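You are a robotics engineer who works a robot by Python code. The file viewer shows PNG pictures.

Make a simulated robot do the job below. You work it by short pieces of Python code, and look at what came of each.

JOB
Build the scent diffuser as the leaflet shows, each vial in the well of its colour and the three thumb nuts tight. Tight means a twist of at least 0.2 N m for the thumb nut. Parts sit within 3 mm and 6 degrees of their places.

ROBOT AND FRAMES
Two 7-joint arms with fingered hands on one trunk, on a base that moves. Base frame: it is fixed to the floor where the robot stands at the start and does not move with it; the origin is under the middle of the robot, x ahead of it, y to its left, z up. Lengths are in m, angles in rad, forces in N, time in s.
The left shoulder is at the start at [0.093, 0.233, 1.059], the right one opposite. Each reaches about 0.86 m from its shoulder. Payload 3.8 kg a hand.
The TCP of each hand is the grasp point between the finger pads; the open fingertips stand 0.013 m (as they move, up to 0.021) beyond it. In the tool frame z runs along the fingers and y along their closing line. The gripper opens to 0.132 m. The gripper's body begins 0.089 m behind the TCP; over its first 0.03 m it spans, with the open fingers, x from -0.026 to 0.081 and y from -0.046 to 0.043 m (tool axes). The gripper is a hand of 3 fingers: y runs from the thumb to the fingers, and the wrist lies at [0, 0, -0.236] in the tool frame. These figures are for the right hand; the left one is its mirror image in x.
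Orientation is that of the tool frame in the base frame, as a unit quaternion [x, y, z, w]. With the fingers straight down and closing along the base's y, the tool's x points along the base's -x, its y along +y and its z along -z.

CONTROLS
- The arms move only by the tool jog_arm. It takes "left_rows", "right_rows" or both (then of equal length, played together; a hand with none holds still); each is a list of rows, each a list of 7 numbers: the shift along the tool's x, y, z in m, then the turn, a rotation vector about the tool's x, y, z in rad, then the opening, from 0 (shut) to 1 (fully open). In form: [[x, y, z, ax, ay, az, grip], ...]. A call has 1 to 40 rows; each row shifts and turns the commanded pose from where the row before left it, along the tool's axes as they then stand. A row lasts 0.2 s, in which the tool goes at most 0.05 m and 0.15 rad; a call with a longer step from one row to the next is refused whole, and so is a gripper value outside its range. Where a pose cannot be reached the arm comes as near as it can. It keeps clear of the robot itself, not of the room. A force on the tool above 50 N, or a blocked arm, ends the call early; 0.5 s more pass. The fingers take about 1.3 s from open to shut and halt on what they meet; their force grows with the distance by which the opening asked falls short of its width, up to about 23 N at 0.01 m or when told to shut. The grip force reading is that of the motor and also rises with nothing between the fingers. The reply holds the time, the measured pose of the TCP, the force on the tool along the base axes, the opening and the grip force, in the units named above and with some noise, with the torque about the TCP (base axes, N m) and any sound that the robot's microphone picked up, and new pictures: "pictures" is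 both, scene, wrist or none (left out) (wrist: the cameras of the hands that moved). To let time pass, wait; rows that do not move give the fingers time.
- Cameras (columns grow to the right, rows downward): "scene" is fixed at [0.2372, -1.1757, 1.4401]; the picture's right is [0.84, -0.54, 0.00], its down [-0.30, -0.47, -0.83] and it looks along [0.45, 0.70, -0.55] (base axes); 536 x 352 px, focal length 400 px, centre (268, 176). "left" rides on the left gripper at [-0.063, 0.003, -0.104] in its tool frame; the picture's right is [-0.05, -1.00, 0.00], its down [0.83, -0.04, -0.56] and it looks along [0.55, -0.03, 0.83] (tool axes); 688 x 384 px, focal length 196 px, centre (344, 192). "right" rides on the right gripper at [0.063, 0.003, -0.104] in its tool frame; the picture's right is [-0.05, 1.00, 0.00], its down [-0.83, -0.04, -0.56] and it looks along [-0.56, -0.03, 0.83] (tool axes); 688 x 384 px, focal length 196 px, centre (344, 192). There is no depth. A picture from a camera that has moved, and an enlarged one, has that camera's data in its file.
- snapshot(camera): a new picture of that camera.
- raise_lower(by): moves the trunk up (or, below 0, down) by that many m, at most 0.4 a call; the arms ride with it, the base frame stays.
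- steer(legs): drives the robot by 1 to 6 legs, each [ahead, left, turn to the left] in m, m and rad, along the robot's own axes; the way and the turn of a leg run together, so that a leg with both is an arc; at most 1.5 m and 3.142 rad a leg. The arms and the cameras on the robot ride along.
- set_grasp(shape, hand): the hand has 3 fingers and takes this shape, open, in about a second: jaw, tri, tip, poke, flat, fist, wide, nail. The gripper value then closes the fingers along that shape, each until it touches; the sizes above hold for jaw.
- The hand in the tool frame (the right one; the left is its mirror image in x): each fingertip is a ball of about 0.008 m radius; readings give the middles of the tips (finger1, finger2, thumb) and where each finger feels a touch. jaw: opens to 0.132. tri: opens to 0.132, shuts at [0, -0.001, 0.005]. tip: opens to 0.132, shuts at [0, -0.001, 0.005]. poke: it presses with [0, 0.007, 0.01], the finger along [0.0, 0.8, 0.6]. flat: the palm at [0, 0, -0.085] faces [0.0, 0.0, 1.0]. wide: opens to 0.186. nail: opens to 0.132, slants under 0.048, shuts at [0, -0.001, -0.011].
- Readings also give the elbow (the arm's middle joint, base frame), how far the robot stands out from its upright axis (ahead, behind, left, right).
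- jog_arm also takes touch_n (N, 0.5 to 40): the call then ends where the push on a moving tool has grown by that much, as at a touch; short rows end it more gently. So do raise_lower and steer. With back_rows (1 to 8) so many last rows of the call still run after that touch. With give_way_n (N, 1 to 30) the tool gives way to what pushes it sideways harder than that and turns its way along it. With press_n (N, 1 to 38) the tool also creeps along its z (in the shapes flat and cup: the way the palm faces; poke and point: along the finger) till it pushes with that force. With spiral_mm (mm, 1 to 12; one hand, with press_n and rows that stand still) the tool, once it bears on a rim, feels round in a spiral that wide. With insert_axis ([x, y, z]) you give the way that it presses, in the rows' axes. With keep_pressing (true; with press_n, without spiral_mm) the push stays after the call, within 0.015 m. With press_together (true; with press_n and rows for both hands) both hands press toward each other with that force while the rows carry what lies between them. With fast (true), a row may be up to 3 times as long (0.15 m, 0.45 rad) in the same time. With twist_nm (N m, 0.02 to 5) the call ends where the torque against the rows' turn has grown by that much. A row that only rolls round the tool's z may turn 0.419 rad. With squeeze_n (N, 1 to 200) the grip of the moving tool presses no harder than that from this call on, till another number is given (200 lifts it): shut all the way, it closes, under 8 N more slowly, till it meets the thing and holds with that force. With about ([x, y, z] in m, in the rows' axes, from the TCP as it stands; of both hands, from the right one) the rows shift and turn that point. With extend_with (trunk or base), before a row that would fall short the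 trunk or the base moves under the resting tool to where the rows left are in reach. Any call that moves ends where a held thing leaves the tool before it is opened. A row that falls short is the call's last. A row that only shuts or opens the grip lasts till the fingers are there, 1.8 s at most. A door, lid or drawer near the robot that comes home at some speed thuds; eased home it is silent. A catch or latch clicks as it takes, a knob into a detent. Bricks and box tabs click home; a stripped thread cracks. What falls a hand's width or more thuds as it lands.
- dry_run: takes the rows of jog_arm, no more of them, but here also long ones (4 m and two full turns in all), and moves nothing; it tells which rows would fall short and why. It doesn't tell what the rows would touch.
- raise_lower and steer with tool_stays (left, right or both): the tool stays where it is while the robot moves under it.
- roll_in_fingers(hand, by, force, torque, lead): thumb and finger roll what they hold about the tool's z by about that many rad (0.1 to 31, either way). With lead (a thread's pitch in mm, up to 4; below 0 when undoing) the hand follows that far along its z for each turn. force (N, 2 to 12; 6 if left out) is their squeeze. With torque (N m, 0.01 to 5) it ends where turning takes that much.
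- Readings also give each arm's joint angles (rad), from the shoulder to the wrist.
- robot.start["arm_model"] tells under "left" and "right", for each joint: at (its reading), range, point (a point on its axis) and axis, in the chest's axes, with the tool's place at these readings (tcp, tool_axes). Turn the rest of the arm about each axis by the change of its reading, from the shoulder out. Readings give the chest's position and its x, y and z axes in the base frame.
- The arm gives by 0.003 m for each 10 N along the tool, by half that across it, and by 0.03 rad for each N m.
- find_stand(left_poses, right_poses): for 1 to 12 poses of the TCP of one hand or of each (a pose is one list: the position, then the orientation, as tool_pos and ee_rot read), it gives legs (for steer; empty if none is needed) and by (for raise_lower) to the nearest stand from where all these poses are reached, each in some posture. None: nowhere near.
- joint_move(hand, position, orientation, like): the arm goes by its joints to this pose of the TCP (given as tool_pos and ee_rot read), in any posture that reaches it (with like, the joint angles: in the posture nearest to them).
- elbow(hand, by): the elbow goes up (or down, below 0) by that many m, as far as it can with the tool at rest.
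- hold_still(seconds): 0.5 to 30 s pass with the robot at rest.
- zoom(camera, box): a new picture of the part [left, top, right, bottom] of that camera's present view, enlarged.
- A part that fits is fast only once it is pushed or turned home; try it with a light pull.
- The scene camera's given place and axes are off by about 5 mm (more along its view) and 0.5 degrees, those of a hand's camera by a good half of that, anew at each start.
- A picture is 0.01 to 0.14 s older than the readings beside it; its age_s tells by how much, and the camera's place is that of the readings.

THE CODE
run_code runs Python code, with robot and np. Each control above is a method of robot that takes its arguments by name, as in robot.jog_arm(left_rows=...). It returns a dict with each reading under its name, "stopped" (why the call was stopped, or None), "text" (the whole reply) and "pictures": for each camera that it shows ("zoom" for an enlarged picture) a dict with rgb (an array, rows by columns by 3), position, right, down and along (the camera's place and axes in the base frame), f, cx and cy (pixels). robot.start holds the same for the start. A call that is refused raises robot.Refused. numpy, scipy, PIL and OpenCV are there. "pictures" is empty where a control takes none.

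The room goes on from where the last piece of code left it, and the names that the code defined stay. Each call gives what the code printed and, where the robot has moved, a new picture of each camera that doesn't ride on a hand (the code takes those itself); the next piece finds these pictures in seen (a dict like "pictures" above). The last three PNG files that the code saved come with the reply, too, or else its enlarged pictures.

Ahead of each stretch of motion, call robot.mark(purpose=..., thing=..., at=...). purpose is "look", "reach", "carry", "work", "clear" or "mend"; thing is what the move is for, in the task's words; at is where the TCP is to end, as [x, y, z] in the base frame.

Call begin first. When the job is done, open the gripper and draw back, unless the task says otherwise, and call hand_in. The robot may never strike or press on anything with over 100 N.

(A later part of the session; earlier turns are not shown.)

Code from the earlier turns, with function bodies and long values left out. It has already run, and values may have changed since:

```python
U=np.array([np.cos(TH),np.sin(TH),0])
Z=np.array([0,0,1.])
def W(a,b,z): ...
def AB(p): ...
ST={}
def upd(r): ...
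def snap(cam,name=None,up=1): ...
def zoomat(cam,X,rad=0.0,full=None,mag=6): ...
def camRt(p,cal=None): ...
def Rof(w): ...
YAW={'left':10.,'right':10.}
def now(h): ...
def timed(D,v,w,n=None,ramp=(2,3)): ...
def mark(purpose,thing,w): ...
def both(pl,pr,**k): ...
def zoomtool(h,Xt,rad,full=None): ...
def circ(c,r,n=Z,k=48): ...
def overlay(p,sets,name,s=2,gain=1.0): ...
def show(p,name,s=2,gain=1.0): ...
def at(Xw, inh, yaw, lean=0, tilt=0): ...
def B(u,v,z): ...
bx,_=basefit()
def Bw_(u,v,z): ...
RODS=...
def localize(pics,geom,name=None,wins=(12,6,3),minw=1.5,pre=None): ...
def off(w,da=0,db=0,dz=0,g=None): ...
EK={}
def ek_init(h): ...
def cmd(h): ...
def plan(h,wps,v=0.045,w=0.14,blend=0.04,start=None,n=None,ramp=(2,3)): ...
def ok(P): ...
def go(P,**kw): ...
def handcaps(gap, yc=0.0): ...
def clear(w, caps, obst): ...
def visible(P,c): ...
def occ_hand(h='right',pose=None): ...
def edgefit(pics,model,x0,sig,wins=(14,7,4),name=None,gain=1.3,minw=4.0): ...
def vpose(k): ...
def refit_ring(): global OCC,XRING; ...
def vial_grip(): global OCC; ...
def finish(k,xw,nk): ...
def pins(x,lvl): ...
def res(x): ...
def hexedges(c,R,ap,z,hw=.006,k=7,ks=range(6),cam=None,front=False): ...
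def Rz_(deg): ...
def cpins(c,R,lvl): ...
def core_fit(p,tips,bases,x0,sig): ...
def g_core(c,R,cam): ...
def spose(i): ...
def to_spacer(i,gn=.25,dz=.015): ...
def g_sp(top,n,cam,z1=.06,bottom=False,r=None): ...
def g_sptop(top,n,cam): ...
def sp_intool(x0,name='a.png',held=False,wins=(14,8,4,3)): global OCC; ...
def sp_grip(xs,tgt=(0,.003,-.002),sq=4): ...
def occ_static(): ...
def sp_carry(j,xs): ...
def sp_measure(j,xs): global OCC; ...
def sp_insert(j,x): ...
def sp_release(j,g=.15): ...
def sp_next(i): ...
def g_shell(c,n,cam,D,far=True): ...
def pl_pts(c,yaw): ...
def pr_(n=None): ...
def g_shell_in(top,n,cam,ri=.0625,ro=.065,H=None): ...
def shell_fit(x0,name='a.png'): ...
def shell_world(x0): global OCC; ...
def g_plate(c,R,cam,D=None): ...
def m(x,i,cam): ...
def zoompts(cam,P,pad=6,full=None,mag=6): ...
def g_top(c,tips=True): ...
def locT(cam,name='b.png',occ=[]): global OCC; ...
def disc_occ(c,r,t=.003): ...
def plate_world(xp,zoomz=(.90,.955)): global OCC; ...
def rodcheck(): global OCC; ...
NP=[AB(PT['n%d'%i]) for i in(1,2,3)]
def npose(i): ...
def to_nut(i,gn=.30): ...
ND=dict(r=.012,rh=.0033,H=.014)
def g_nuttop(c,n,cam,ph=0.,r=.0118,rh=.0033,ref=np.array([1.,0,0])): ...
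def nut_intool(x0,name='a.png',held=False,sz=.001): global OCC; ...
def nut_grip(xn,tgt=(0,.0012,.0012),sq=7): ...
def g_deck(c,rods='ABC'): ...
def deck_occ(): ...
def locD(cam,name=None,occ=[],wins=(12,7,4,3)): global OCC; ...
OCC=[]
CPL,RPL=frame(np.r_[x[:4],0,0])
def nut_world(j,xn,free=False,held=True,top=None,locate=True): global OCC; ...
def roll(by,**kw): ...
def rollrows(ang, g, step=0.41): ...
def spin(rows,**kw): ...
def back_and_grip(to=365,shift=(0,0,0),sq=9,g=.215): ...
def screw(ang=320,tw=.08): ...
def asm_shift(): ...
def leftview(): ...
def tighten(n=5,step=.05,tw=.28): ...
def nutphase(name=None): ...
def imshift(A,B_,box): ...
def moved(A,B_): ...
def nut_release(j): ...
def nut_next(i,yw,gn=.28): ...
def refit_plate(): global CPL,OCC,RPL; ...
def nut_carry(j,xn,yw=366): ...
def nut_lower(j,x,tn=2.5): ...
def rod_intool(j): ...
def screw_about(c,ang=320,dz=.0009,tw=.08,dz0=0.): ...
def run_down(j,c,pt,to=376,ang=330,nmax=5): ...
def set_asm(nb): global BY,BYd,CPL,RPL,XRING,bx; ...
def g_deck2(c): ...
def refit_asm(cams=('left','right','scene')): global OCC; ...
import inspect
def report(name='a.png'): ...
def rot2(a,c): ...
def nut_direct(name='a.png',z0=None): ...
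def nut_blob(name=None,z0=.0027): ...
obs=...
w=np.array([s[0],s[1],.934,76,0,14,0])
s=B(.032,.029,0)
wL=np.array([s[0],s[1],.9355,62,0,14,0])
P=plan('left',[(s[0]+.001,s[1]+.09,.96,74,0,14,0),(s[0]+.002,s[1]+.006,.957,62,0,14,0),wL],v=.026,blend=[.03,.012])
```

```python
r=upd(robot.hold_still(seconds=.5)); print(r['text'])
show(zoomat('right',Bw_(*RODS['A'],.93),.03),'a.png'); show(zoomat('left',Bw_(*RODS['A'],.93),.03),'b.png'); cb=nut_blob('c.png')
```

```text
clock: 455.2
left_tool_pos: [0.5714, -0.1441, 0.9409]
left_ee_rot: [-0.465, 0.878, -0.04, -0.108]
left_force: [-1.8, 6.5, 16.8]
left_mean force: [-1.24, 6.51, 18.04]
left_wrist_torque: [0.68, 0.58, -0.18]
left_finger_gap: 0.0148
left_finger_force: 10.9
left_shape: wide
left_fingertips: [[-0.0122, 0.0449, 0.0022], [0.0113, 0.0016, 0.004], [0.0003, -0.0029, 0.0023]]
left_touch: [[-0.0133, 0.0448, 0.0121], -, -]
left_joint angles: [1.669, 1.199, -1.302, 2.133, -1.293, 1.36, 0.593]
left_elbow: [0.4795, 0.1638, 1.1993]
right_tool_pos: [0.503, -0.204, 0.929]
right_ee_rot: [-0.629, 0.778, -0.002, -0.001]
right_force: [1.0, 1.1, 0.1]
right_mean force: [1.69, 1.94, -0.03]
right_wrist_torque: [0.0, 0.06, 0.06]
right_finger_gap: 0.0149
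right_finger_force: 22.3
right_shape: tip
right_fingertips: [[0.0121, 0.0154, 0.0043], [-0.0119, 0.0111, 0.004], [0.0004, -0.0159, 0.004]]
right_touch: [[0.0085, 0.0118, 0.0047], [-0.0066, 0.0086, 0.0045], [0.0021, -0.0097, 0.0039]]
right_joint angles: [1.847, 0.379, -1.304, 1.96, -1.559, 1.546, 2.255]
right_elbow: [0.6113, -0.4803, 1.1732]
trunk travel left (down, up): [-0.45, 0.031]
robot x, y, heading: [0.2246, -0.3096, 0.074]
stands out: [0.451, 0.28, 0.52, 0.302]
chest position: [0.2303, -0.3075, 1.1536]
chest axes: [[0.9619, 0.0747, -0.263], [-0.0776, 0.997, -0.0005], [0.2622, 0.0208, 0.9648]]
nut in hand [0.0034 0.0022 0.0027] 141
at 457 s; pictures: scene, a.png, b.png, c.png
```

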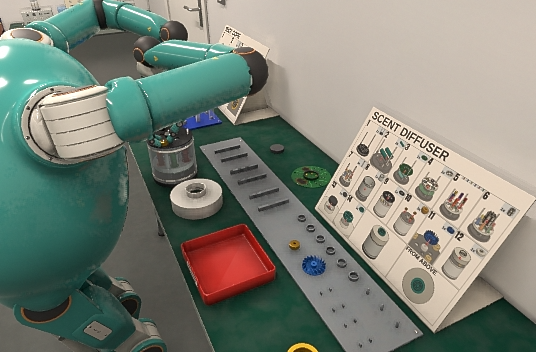

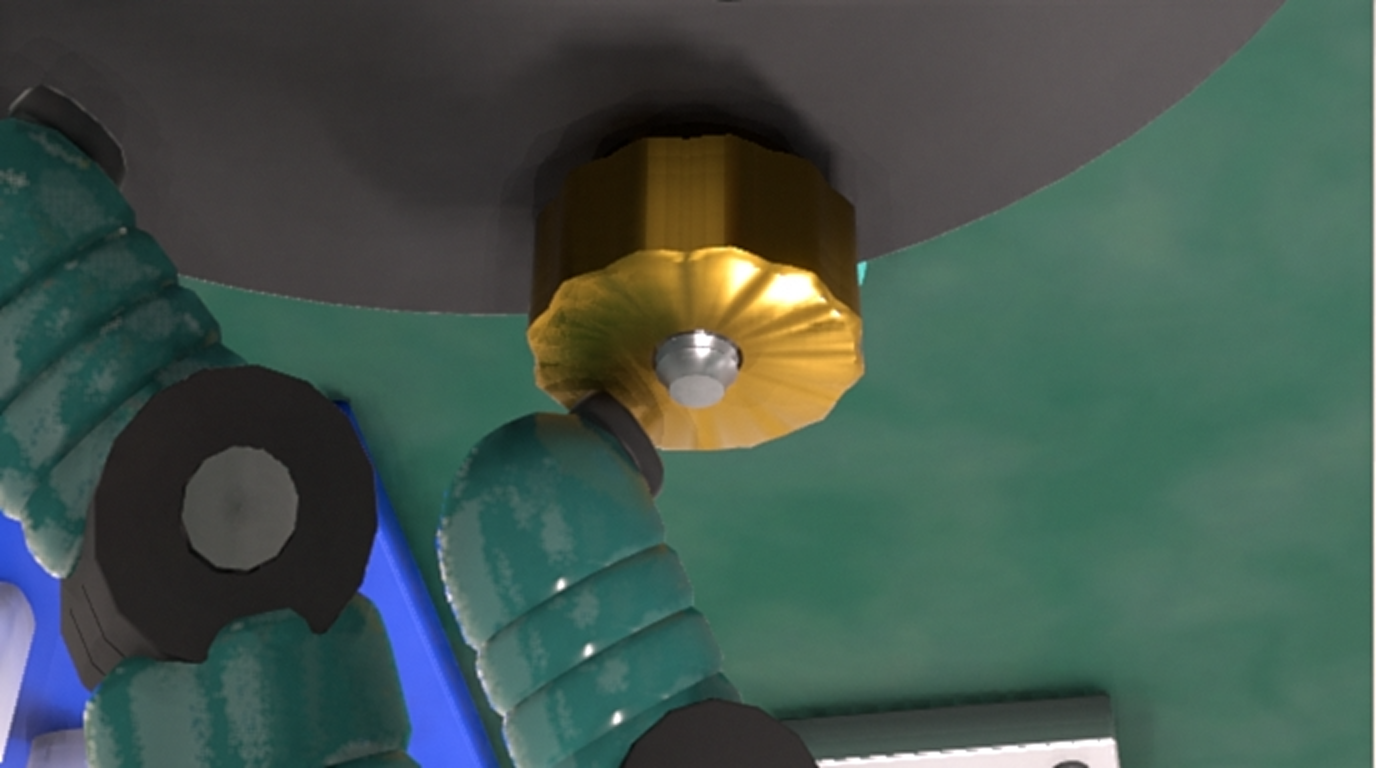

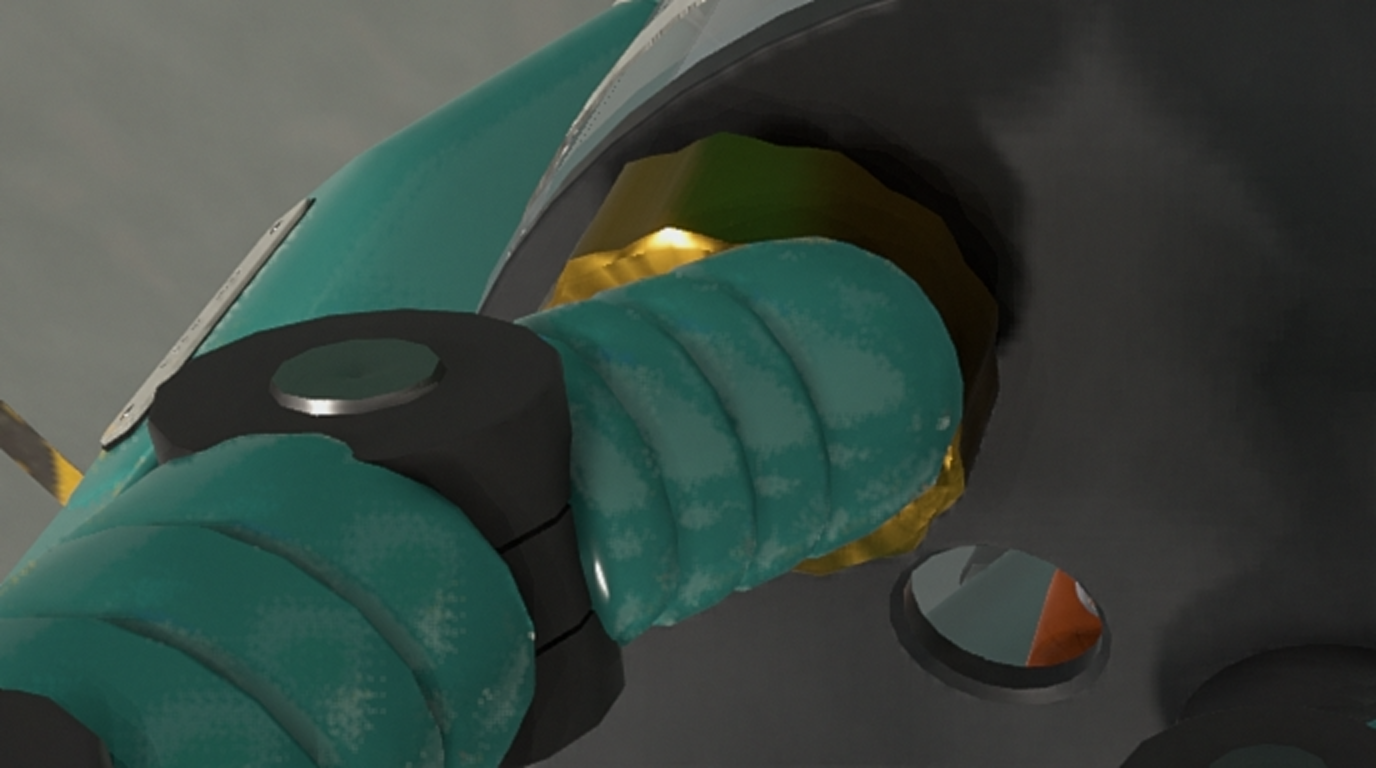

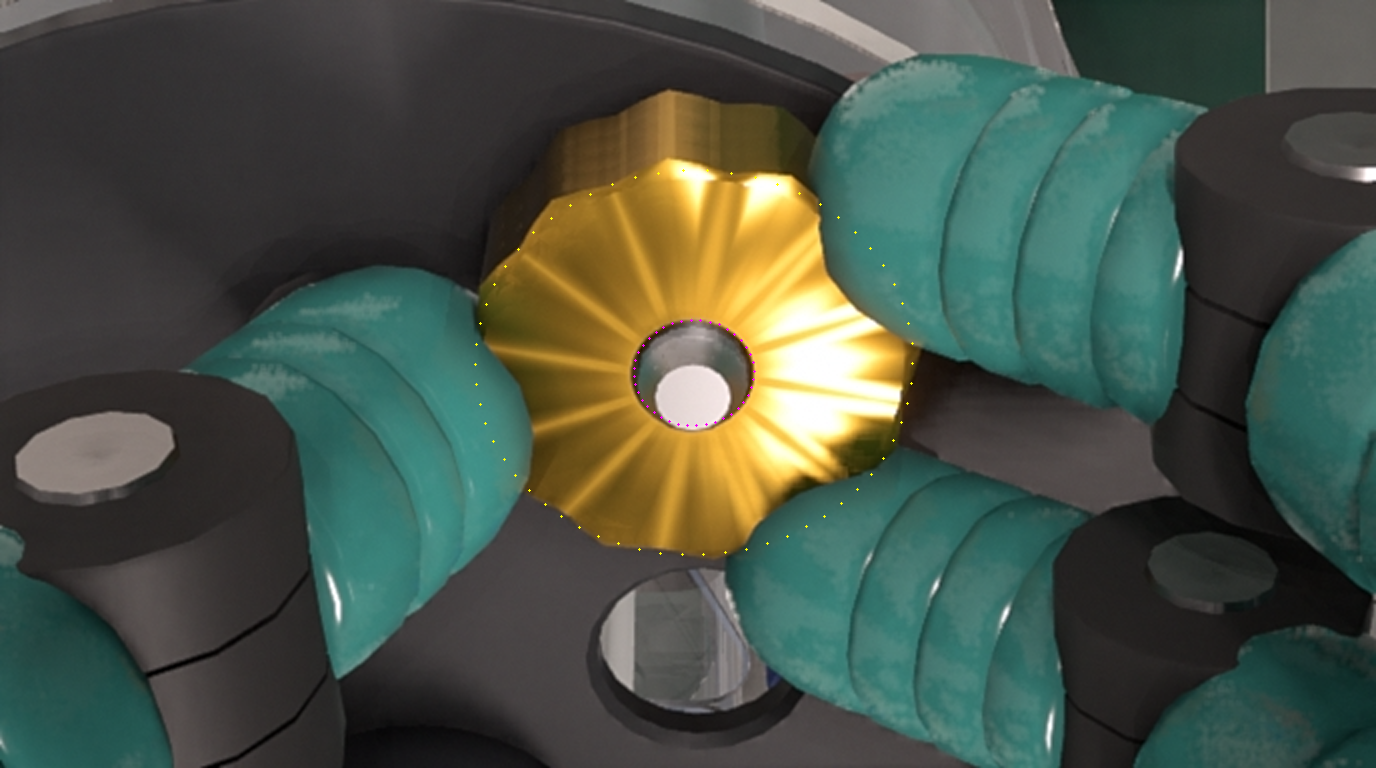

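```python
mark('work','thumb nut',cmd('right'))
def report(name='a.png'):
    Rt=EK['right'][1]
    print('F tool',(np.array(ST['right_force'])@Rt).round(1),'Tz',ST['right_wrist_torque'][2],ST['right_fingertips'],'left',ST['left_force'],ST['left_fingertips'][0],ST['left_tool_pos'])
    return nut_blob(name)
r=spin([[.0005,0,0,0,0,.06,0]]*3+[[0,0,0,0,0,.06,0]]*4,twist_nm=.25); print(r['stopped'],r.get('heard'))
cb=report()
```

```text
right at [ 0.5203 -0.1543  0.9295 60.3597  0.0991  0.3084] F [ 0.3 -2.9 -0.3] T [0.02, -0.04, 0.18] gap 0.015 gf 22.0 q [1.847, 0.384, -1.304, 1.97, -1.555, 1.548, 2.669]
t 458.5 ['left_touch: [[-0.0126, 0.0449, 0.0117], -, -]', 'right_touch: [[0.0075, 0.0097, 0.0035], [-0.0074, 0.0104, 0.005], [0.0, -0.0104, 0.0039]]']
None None
F tool [ 2.3 -1.7  0.3] Tz 0.18 [[0.0116, 0.0142, 0.0033], [-0.0122, 0.0142, 0.0052], [0.0004, -0.0159, 0.004]] left [-1.1, 6.5, 17.5] [-0.0122, 0.0449, 0.0022] [0.5714, -0.1442, 0.9409]
nut in hand [0.0006 0.0016 0.0027] 52
at 459 s; pictures: scene, a.png
```

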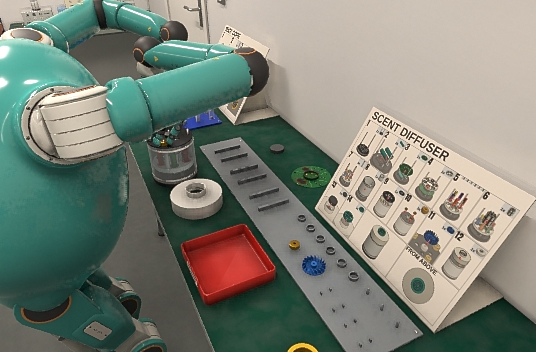

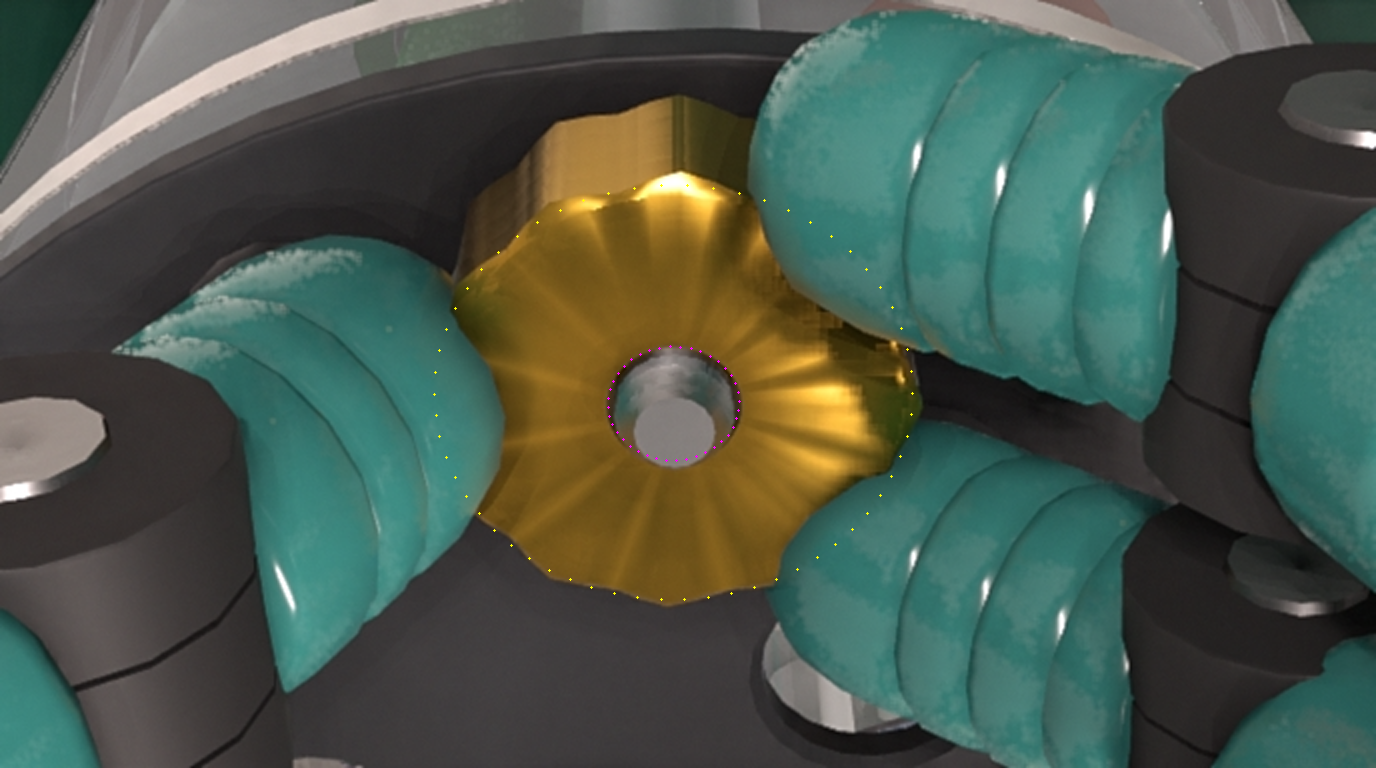

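```python
r=spin([[-.0004,-.0001,0,0,0,.06,0]]*5,twist_nm=.14); print(r['stopped'],r.get('heard'))
cb=report()
```

```text
right at [ 0.5204 -0.1549  0.9301 43.196   0.1086  0.0365] F [-1.7 -7.  -0.3] T [0.0, 0.01, 0.31] gap 0.0149 gf 22.3 q [1.845, 0.387, -1.304, 1.976, -1.557, 1.545, 2.971]
t 462.3 ['left_touch: [[-0.0139, 0.045, 0.0113], -, -]', 'right_touch: [[0.0084, 0.0107, 0.0044], [-0.008, 0.0105, 0.0057], [0.0012, -0.0101, 0.0037]]']
None None
F tool [ 6.  -4.   0.3] Tz 0.31 [[0.0113, 0.0129, 0.0041], [-0.0122, 0.0142, 0.0052], [0.0004, -0.0159, 0.004]] left [-0.9, 7.6, 16.9] [-0.0122, 0.0449, 0.0022] [0.5714, -0.1442, 0.9409]
nut in hand [0.0006 0.0016 0.0027] 32
at 462 s; pictures: scene, a.png
```

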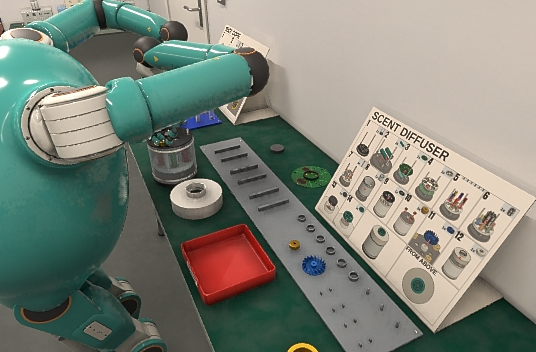

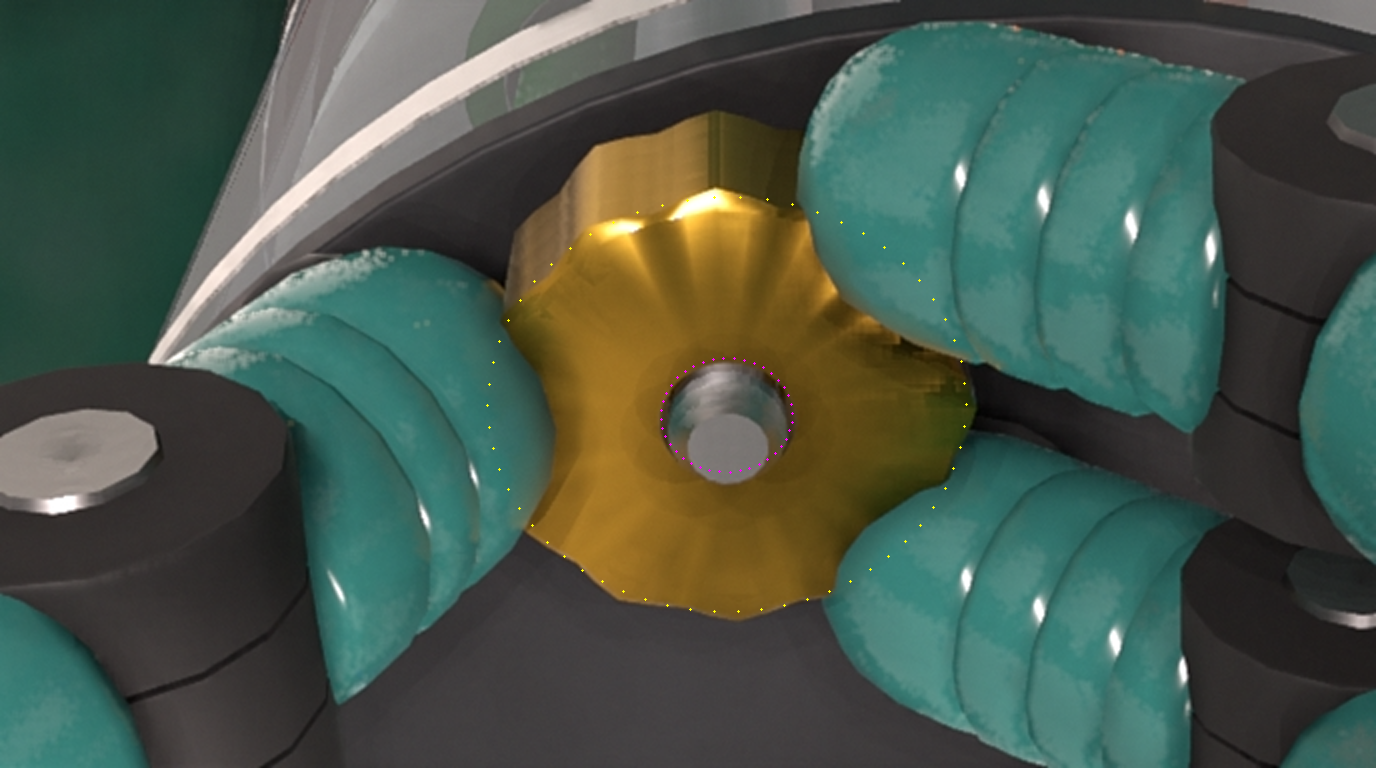

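```python
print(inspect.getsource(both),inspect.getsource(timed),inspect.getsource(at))
ek_init('left'); print(cmd('left'),now('left'))
r=nut_release('B'); CUR='C'
print(ST['left_force'],ST['left_fingertips'])
```

```text
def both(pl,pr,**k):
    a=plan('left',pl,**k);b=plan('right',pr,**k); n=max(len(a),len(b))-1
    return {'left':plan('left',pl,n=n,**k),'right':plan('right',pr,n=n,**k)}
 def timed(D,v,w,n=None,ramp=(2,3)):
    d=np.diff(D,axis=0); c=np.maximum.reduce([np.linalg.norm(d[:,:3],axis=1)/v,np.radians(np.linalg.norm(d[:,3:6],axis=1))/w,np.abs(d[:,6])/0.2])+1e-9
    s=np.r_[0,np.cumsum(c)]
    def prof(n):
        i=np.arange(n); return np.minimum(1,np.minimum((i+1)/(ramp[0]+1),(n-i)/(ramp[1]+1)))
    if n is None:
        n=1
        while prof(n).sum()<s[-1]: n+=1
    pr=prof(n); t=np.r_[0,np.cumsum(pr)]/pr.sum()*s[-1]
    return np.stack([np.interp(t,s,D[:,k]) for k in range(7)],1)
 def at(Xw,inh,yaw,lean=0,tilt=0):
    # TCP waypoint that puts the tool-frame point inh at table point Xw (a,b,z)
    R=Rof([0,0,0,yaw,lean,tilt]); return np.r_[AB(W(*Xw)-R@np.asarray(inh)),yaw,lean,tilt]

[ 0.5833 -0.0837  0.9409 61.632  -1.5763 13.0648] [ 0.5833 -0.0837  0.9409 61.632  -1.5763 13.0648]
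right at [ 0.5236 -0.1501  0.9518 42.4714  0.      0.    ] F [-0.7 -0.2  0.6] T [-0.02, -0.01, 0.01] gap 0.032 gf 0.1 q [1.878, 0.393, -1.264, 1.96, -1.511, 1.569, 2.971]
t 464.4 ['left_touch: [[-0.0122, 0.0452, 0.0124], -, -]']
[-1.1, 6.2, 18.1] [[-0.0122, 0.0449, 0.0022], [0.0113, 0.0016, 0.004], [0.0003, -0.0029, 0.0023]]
at 464 s; pictures: scene
```

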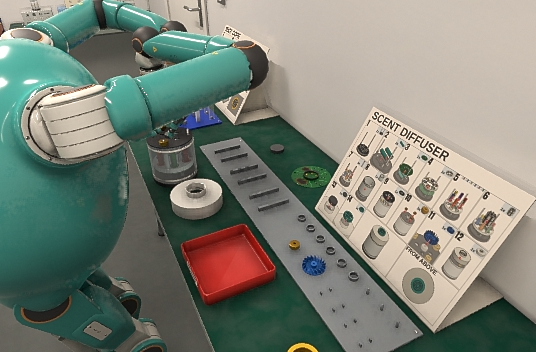

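```python
EK['left'][0]=W(*wL[:3]); EK['left'][1]=Rof(wL); EK['left'][2]=np.diag([.0007**2]*3+[.004**2]*3); YAW['left']=62
gn=.28; yw=250; nxt=np.array([NP[2][0]+.001,NP[2][1],.8022,yw,0,0]); mark('reach','thumb nut',nxt); c1=cmd('right'); y0=c1[3]
PR=plan('right',[(c1[0]+.01,c1[1]-.012,.975,y0+5,0,0,gn),(.70,-.29,.97,y0+.5*(yw-y0),0,0,gn),(nxt[0]+.004,nxt[1]+.03,.895,yw-4,0,0,gn),off(nxt,dz=.05,g=gn),off(nxt,dz=.016,g=gn)],w=.143,blend=[.015,.09,.04,.02],ramp=(2,4))
WIT=np.array([.580,.085,.954,86,0,14,.6])
PL=plan('left',[off(wL,0,.002,.028,g=.1),WIT],v=.025,blend=[.015])
PL=np.vstack([PL,np.repeat(PL[-1:],len(PR)-len(PL),0)]); print(len(PR),len(PL)); print(PL[:6].round(3))
r=go({'right':PR,'left':PL}); pt,Rt=EK['right'][:2]
xn=nut_intool((W(*NP[2])+U*.001-pt)@Rt)
snap('left','b.png');
```

```text
31 31
[[ 0.583 -0.086  0.936 62.     0.    14.     0.   ]
 [ 0.583 -0.085  0.943 62.     0.    14.     0.027]
 [ 0.583 -0.082  0.957 62.297  0.    14.     0.085]
 [ 0.583 -0.061  0.962 65.202  0.    14.     0.167]
 [ 0.582 -0.039  0.961 68.402  0.    14.     0.233]
 [ 0.582 -0.016  0.96  71.602  0.    14.     0.3  ]]
right at [  0.7095  -0.5488   0.8185 249.5984   0.2318   0.2785] F [-0.4 -0.   0.3] T [0.0, -0.02, 0.02] gap 0.0361 gf 0.0 q [1.129, 1.491, -1.166, 2.016, -1.695, 1.234, -1.78]
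left at [ 0.5805  0.0842  0.9555 86.0333  0.067  13.8607] F [-0.4  0.3  0.1] T [0.0, 0.01, 0.01] gap 0.1107 gf 0.0 q [1.508, 1.674, -1.265, 2.056, -1.187, 1.293, 0.429]
t 470.9 []
nut in tool [0.0024 0.0001 0.0165] [0.05 0.01] [0.15 0.04 0.28] (0.59, 0.56, [96])
at 471 s; pictures: scene, a.png, b.png
```

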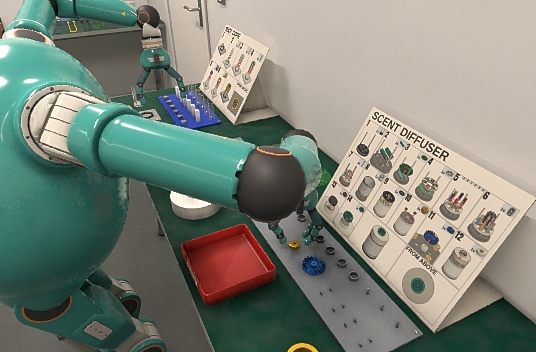

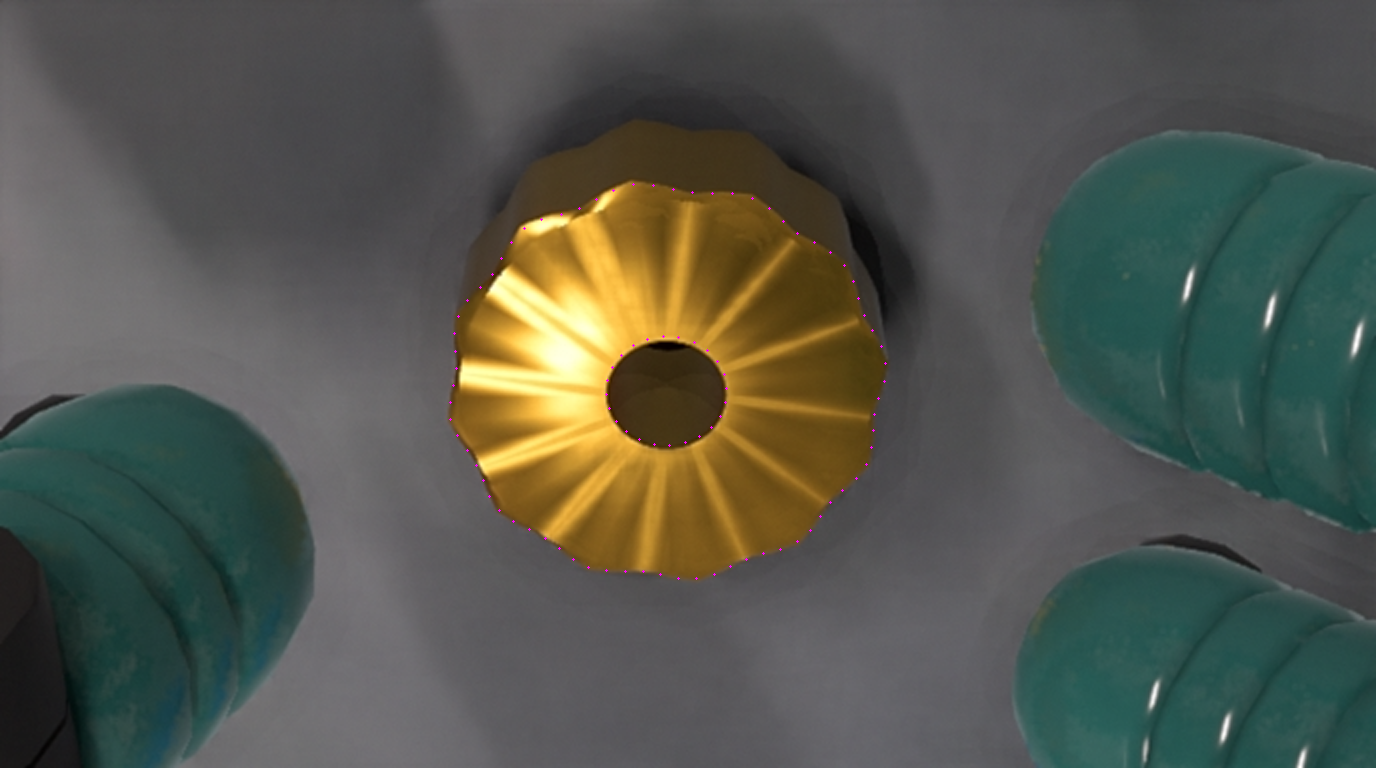

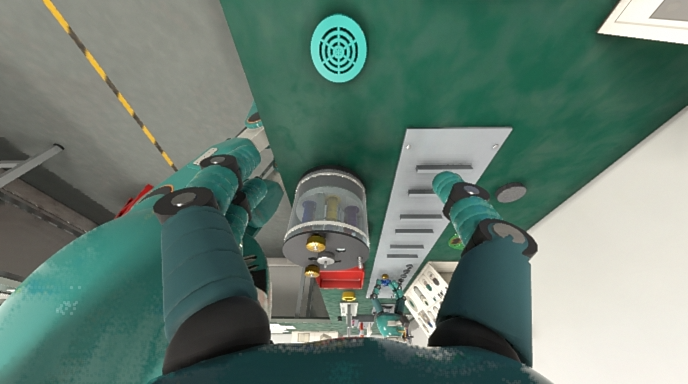

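```python
r=nut_grip(xn,tgt=(0,.0012,.0022),sq=9)
if ST['right_finger_force']<3: r=spin([[0,0,0,0,0,0,0]]*2)
xn=nut_intool([0,.0012,.0022],held=True,name='a.png'); print(ST['right_touch'],ST['right_finger_force'])
```

```text
right at [  0.7076  -0.5463   0.8051 249.5984   0.2318   0.2785] F [ 1.2 -0.2 -0.3] T [0.03, 0.01, 0.0] gap 0.0171 gf 6.2 q [1.112, 1.466, -1.176, 2.002, -1.724, 1.216, -1.77]
t 472.7 ['right_touch: [[0.0064, 0.0103, 0.006], -, [0.001, -0.0107, 0.0045]]']
[[0.0119, 0.0154, 0.0064], [-0.012, 0.0169, 0.0052], [0.0003, -0.0205, 0.0037]]
nut in tool [0.001  0.0006 0.0023] [ 0.03 -0.79] [0.27 0.06 0.48] (0.26, 0.96, [90])
[[0.0064, 0.0103, 0.006], None, [0.001, -0.0107, 0.0045]] 6.2
at 473 s; pictures: scene, a.png
```

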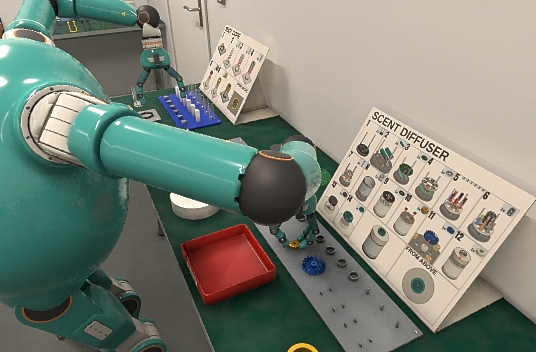

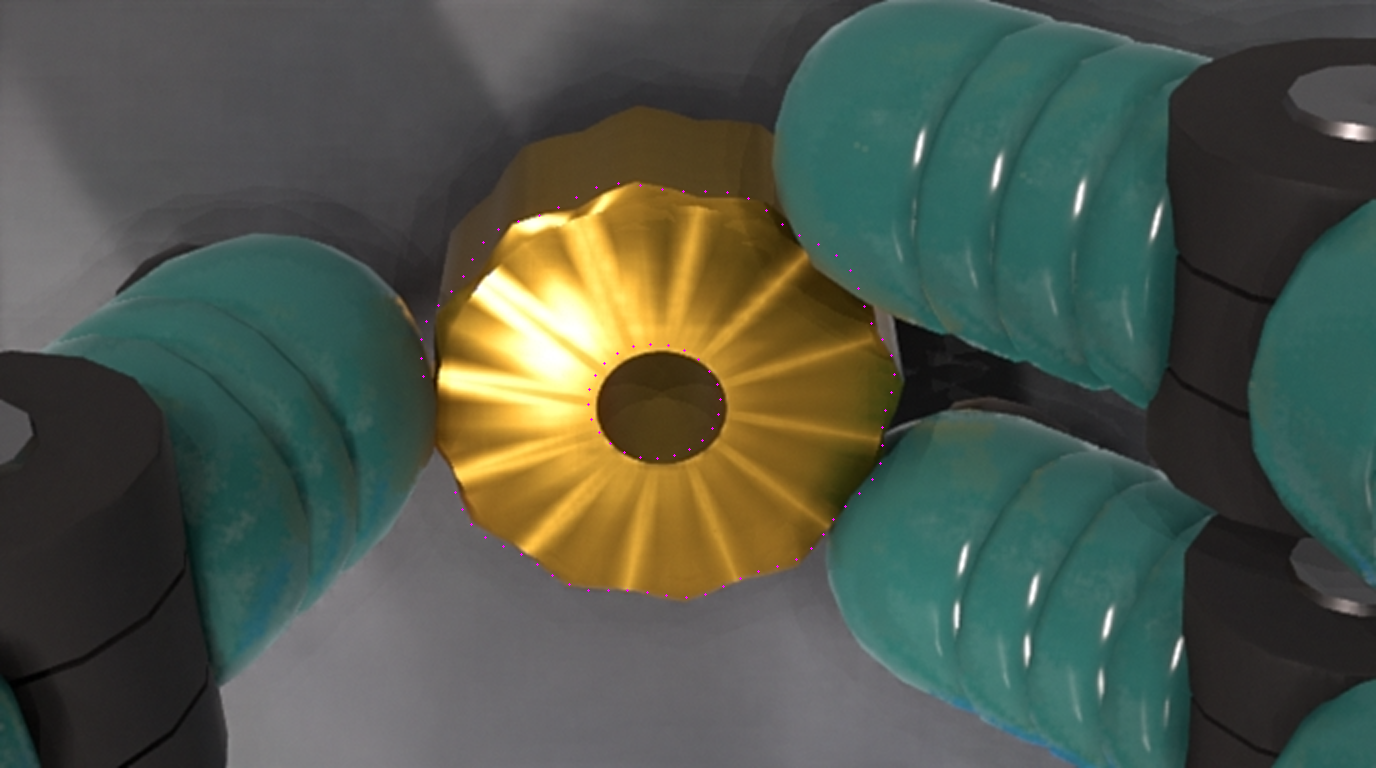

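```python
r=spin([[0,0,0,0,0,0,0]]*2)
src=inspect.getsource(nut_intool).replace("np.radians([0,10,20])","np.radians([0,5,10,15,20,25])").replace("wins=(8,4,3)","wins=(8,6,4,3)")
exec(src)
xn=nut_intool([0,.0012,.0022],held=True,name='a.png'); print(ST['right_touch'],ST['right_finger_force'])
```

```text
right at [  0.7075  -0.5465   0.805  249.5984   0.2318   0.2785] F [-0.7 -0.4  0. ] T [-0.01, -0.02, 0.04] gap 0.0162 gf 6.3 q [1.112, 1.466, -1.176, 2.002, -1.724, 1.216, -1.77]
t 473.4 ['left_mean force: [-0.09, 0.3, -0.25]', 'right_mean force: [0.05, -0.06, 0.13]', 'right_touch: [[0.0066, 0.0102, 0.0047], [-0.0084, 0.0112, 0.0045], [0.0017, -0.0104, 0.005]]']
nut in tool [0.001  0.0009 0.0021] [-0.36 -0.51] [0.32 0.07 0.56] (0.3, 0.68, [79])
[[0.0066, 0.0102, 0.0047], [-0.0084, 0.0112, 0.0045], [0.0017, -0.0104, 0.005]] 6.3
at 473 s; pictures: scene, a.png
```

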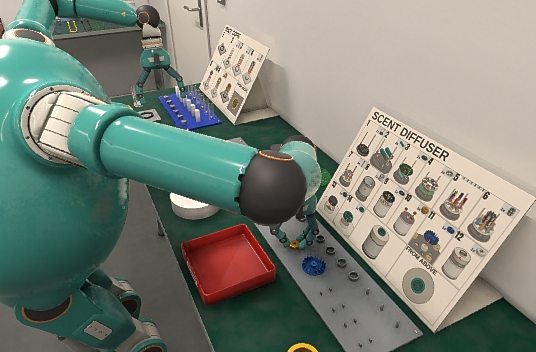

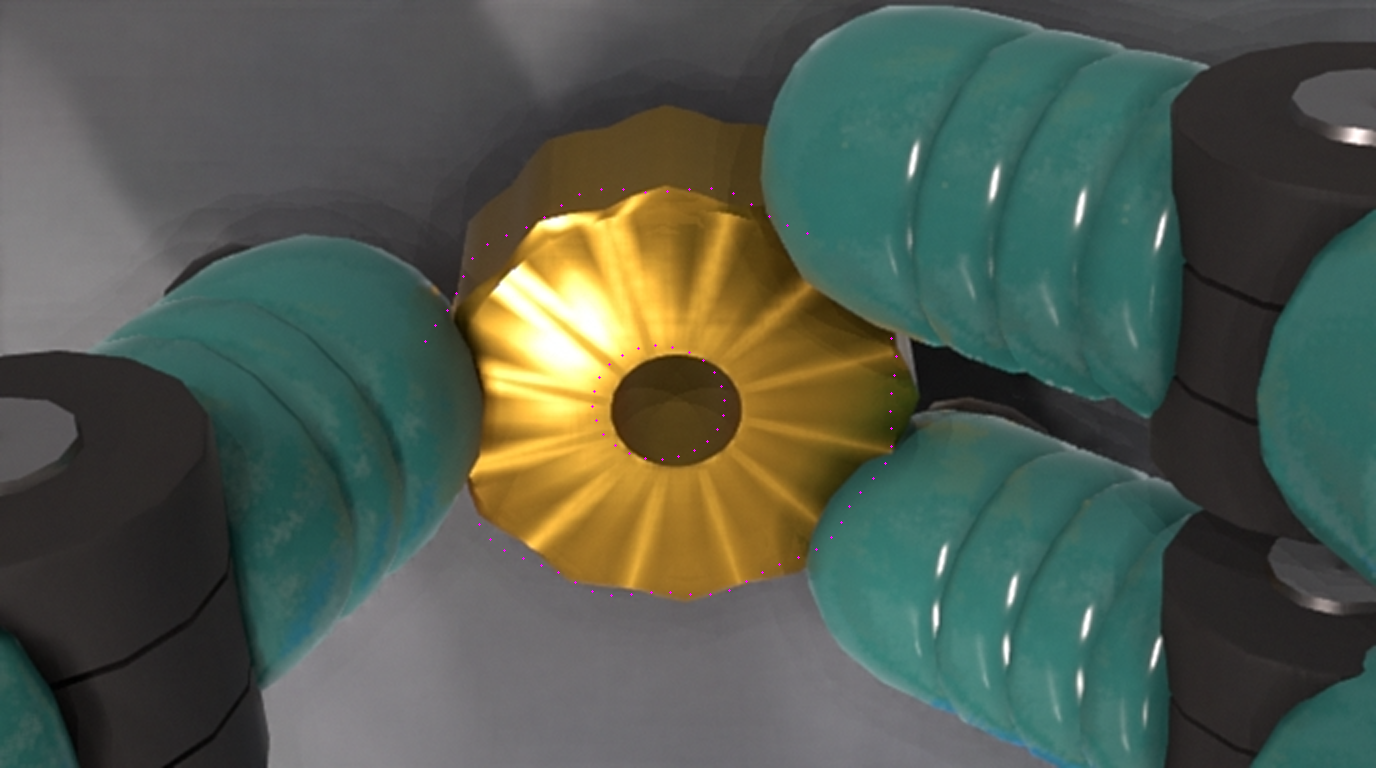

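```python
def nut_fit(name='a.png',z0=.0022,held=True):
    global OCC
    c=nut_blob(None,z0); pr=zoomtool('right',[0,.001,.003],.025); cam=camRt(pr)[1]; OCC=occ_hand(pose=(np.zeros(3),np.eye(3))); best=None
    def m(x,i,cam):
        n=np.array([x[3],x[4],-1.]);n/=np.linalg.norm(n); return g_nuttop(x[:3],n,cam,x[5],ND['r'],ND['rh'])
    for ph in np.radians([0,5,10,15,20,25]):
        o=edgefit([pr],m,[*c,0,0,ph],[.001,.001,.001,.02,.02,.05],wins=(5,4,3),minw=1.5)
        if best is None or o[2][0]>best[2][0]: best=o
    x,sd,q=best
    if name: Pm=m(x,0,cam)[0]; overlay(pr,[Pm[visible(Pm,cam)]],name)
    OCC=[]; print('nut in tool',x[:3],np.degrees(x[3:5]).round(2),(sd[:3]*1000).round(2),q); return x
xn=nut_fit(None)
r=nut_carry('C',xn)
xn=nut_fit('c.png')
print(ST['right_touch'],ST['right_joint angles'])
refit_asm(cams=('left','right'),wins=(7,5,3)); print(bx)
```

```text
nut in hand [0.0004 0.0016 0.0022] 131
nut in tool [0.0003 0.0017 0.0026] [-1.06 -0.16] [0.29 0.04 0.51] (0.58, 0.42, [78])
20
right at [  0.5996  -0.1206   0.9528 365.8854   0.       0.    ] F [ 0.1  0.1 -0.1] T [-0.04, 0.0, -0.01] gap 0.0159 gf 6.1 q [1.805, 0.353, -1.197, 1.669, -1.583, 1.655, -2.943]
t 477.6 ['right_touch: [[0.0054, 0.0096, 0.0043], [-0.0084, 0.011, 0.0048], [0.0008, -0.0103, 0.0042]]']
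nut in hand [0.0006 0.0016 0.0022] 97
nut in tool [0.0007 0.0016 0.0024] [-0.37 -0.78] [0.27 0.05 0.48] (0.63, 0.48, [78])
[[0.0054, 0.0096, 0.0043], [-0.0084, 0.011, 0.0048], [0.0008, -0.0103, 0.0042]] [1.805, 0.353, -1.197, 1.669, -1.583, 1.655, -2.943]
Traceback (most recent call last):
  File "code200", line 16, in <module>
    refit_asm(cams=('left','right'),wins=(7,5,3)); print(bx)
    ~~~~~~~~~^^^^^^^^^^^^^^^^^^^^^^^^^^^^^^^^^^^^
  File "code166", line 5, in g_deck2
    rods=''.join(k for k in 'ABC' if k not in NUTS and k!=CUR); G=[g_deck(c,rods)]
                                                                   ~~~~~~^^^^^^^^
  File "code146", line 10, in g_deck
    G=[g_plate(CPL,RPL,c),m_arc(CPL-Z*.004,PL['R'],Z,c,-75,75,k=30),m_arc(CPL+Z*.010,.013,Z,c,k=24)]
       ~~~~~~~^^^^^^^^^^^
  File "code135", line 4, in g_plate
    return cat(m_arc(c,D['R'],n,cam,k=90),*[m_arc(c+R@pol(.052,a),D['rh'],n,cam,k=16) for a in(0,110,250)],*[m_arc(c+R@pol(D['rb'],45+90*k),D['hb'],n,cam,k=16) for k in range(4)])
                       ~^^^^^
IndexError: only integers, slices (`:`), ellipsis (`...`), numpy.newaxis (`None`) and integer or boolean arrays are valid indices
at 478 s; pictures: scene, c.png
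```

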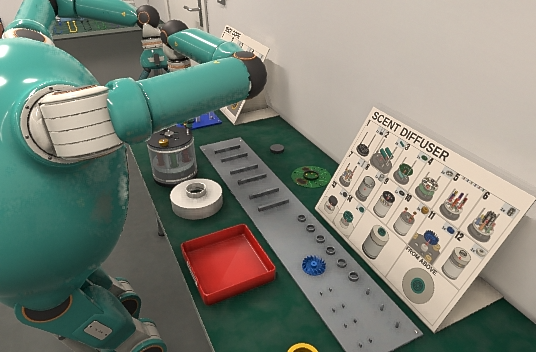

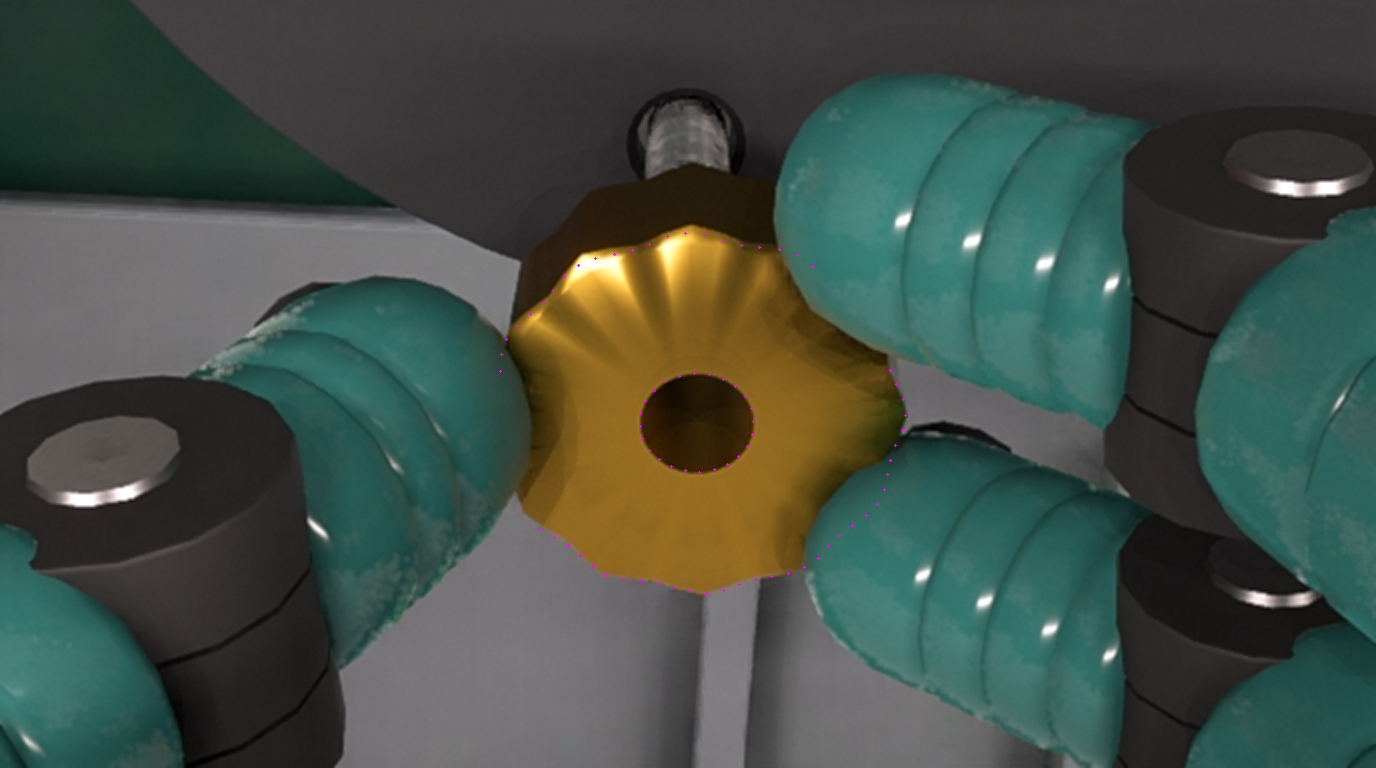

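```python
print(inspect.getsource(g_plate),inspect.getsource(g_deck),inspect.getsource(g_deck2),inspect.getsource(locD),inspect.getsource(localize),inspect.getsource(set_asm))
PL=dict(R=.0648,rh=.0041,rb=.028,hb=.0070,t=.004)
pts=np.vstack([circ(CPL-Z*.005,.067,Z,16),circ(CPL+Z*.018,.056,Z,16)]); pics=[zoompts(c,pts) for c in('left','right','scene')]
OCC=occ_hand()+[(CPL+Z*.004,CPL+Z*.005,.0125)]+[(Bw_(*RODS[k],.919),Bw_(*RODS[k],.919),.0125) for k in 'AB']+[(Bw_(*RODS['C'],.94),Bw_(*RODS['C'],.945),.0125)]
def m(x,i,cam):
    P,N,T_=g_plate(CPL,RPL,cam,dict(R=x[0],rh=x[1],rb=x[2],hb=x[3])); return P+x[4+3*i:7+3*i],N,T_
x,sd,q=edgefit(pics,m,[.0648,.0041,.028,.007]+[0]*9,[.0001,.0003,.0005,.0005]+[.001]*9,wins=(9,6,4,3),name=['a.png','b.png','c.png'],minw=1.2); OCC=[]
print(x,sd,q)
```

```text
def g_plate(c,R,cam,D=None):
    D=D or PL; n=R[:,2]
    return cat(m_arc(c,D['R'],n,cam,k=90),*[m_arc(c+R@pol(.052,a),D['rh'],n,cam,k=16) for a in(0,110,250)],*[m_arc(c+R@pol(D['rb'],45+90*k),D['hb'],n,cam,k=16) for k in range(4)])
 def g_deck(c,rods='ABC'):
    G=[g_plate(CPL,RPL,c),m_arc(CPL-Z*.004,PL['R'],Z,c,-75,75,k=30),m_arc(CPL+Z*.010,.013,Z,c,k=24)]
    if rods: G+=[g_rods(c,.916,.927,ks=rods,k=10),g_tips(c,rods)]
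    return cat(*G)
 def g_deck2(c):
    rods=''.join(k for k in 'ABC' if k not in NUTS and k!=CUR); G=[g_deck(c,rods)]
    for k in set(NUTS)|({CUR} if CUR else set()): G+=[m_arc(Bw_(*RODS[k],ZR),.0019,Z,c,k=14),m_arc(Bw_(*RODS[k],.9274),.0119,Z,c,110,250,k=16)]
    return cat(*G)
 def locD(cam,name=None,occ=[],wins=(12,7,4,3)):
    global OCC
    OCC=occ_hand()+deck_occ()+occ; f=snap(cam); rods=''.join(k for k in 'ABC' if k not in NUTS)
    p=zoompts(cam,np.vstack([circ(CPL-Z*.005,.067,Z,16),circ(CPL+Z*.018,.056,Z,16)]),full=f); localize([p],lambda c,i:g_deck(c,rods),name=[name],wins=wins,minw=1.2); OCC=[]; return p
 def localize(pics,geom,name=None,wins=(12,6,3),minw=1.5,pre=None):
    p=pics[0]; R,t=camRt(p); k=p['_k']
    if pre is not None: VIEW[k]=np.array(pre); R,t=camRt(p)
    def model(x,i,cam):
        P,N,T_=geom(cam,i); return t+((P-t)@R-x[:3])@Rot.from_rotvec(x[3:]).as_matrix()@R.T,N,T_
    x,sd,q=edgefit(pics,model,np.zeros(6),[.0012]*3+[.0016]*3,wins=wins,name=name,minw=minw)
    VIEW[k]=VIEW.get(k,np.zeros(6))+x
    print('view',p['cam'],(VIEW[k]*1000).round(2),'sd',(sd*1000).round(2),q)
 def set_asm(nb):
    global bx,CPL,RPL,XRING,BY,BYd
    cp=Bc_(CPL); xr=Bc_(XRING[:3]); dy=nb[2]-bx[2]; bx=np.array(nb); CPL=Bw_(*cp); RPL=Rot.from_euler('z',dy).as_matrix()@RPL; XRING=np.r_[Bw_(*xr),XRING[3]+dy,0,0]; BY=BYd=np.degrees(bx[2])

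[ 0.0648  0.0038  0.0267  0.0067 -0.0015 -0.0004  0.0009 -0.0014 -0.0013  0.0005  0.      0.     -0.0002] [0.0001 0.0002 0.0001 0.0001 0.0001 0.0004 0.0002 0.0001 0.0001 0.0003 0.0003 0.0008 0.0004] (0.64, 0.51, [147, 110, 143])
at 478 s; pictures: a.png, b.png, c.png
```

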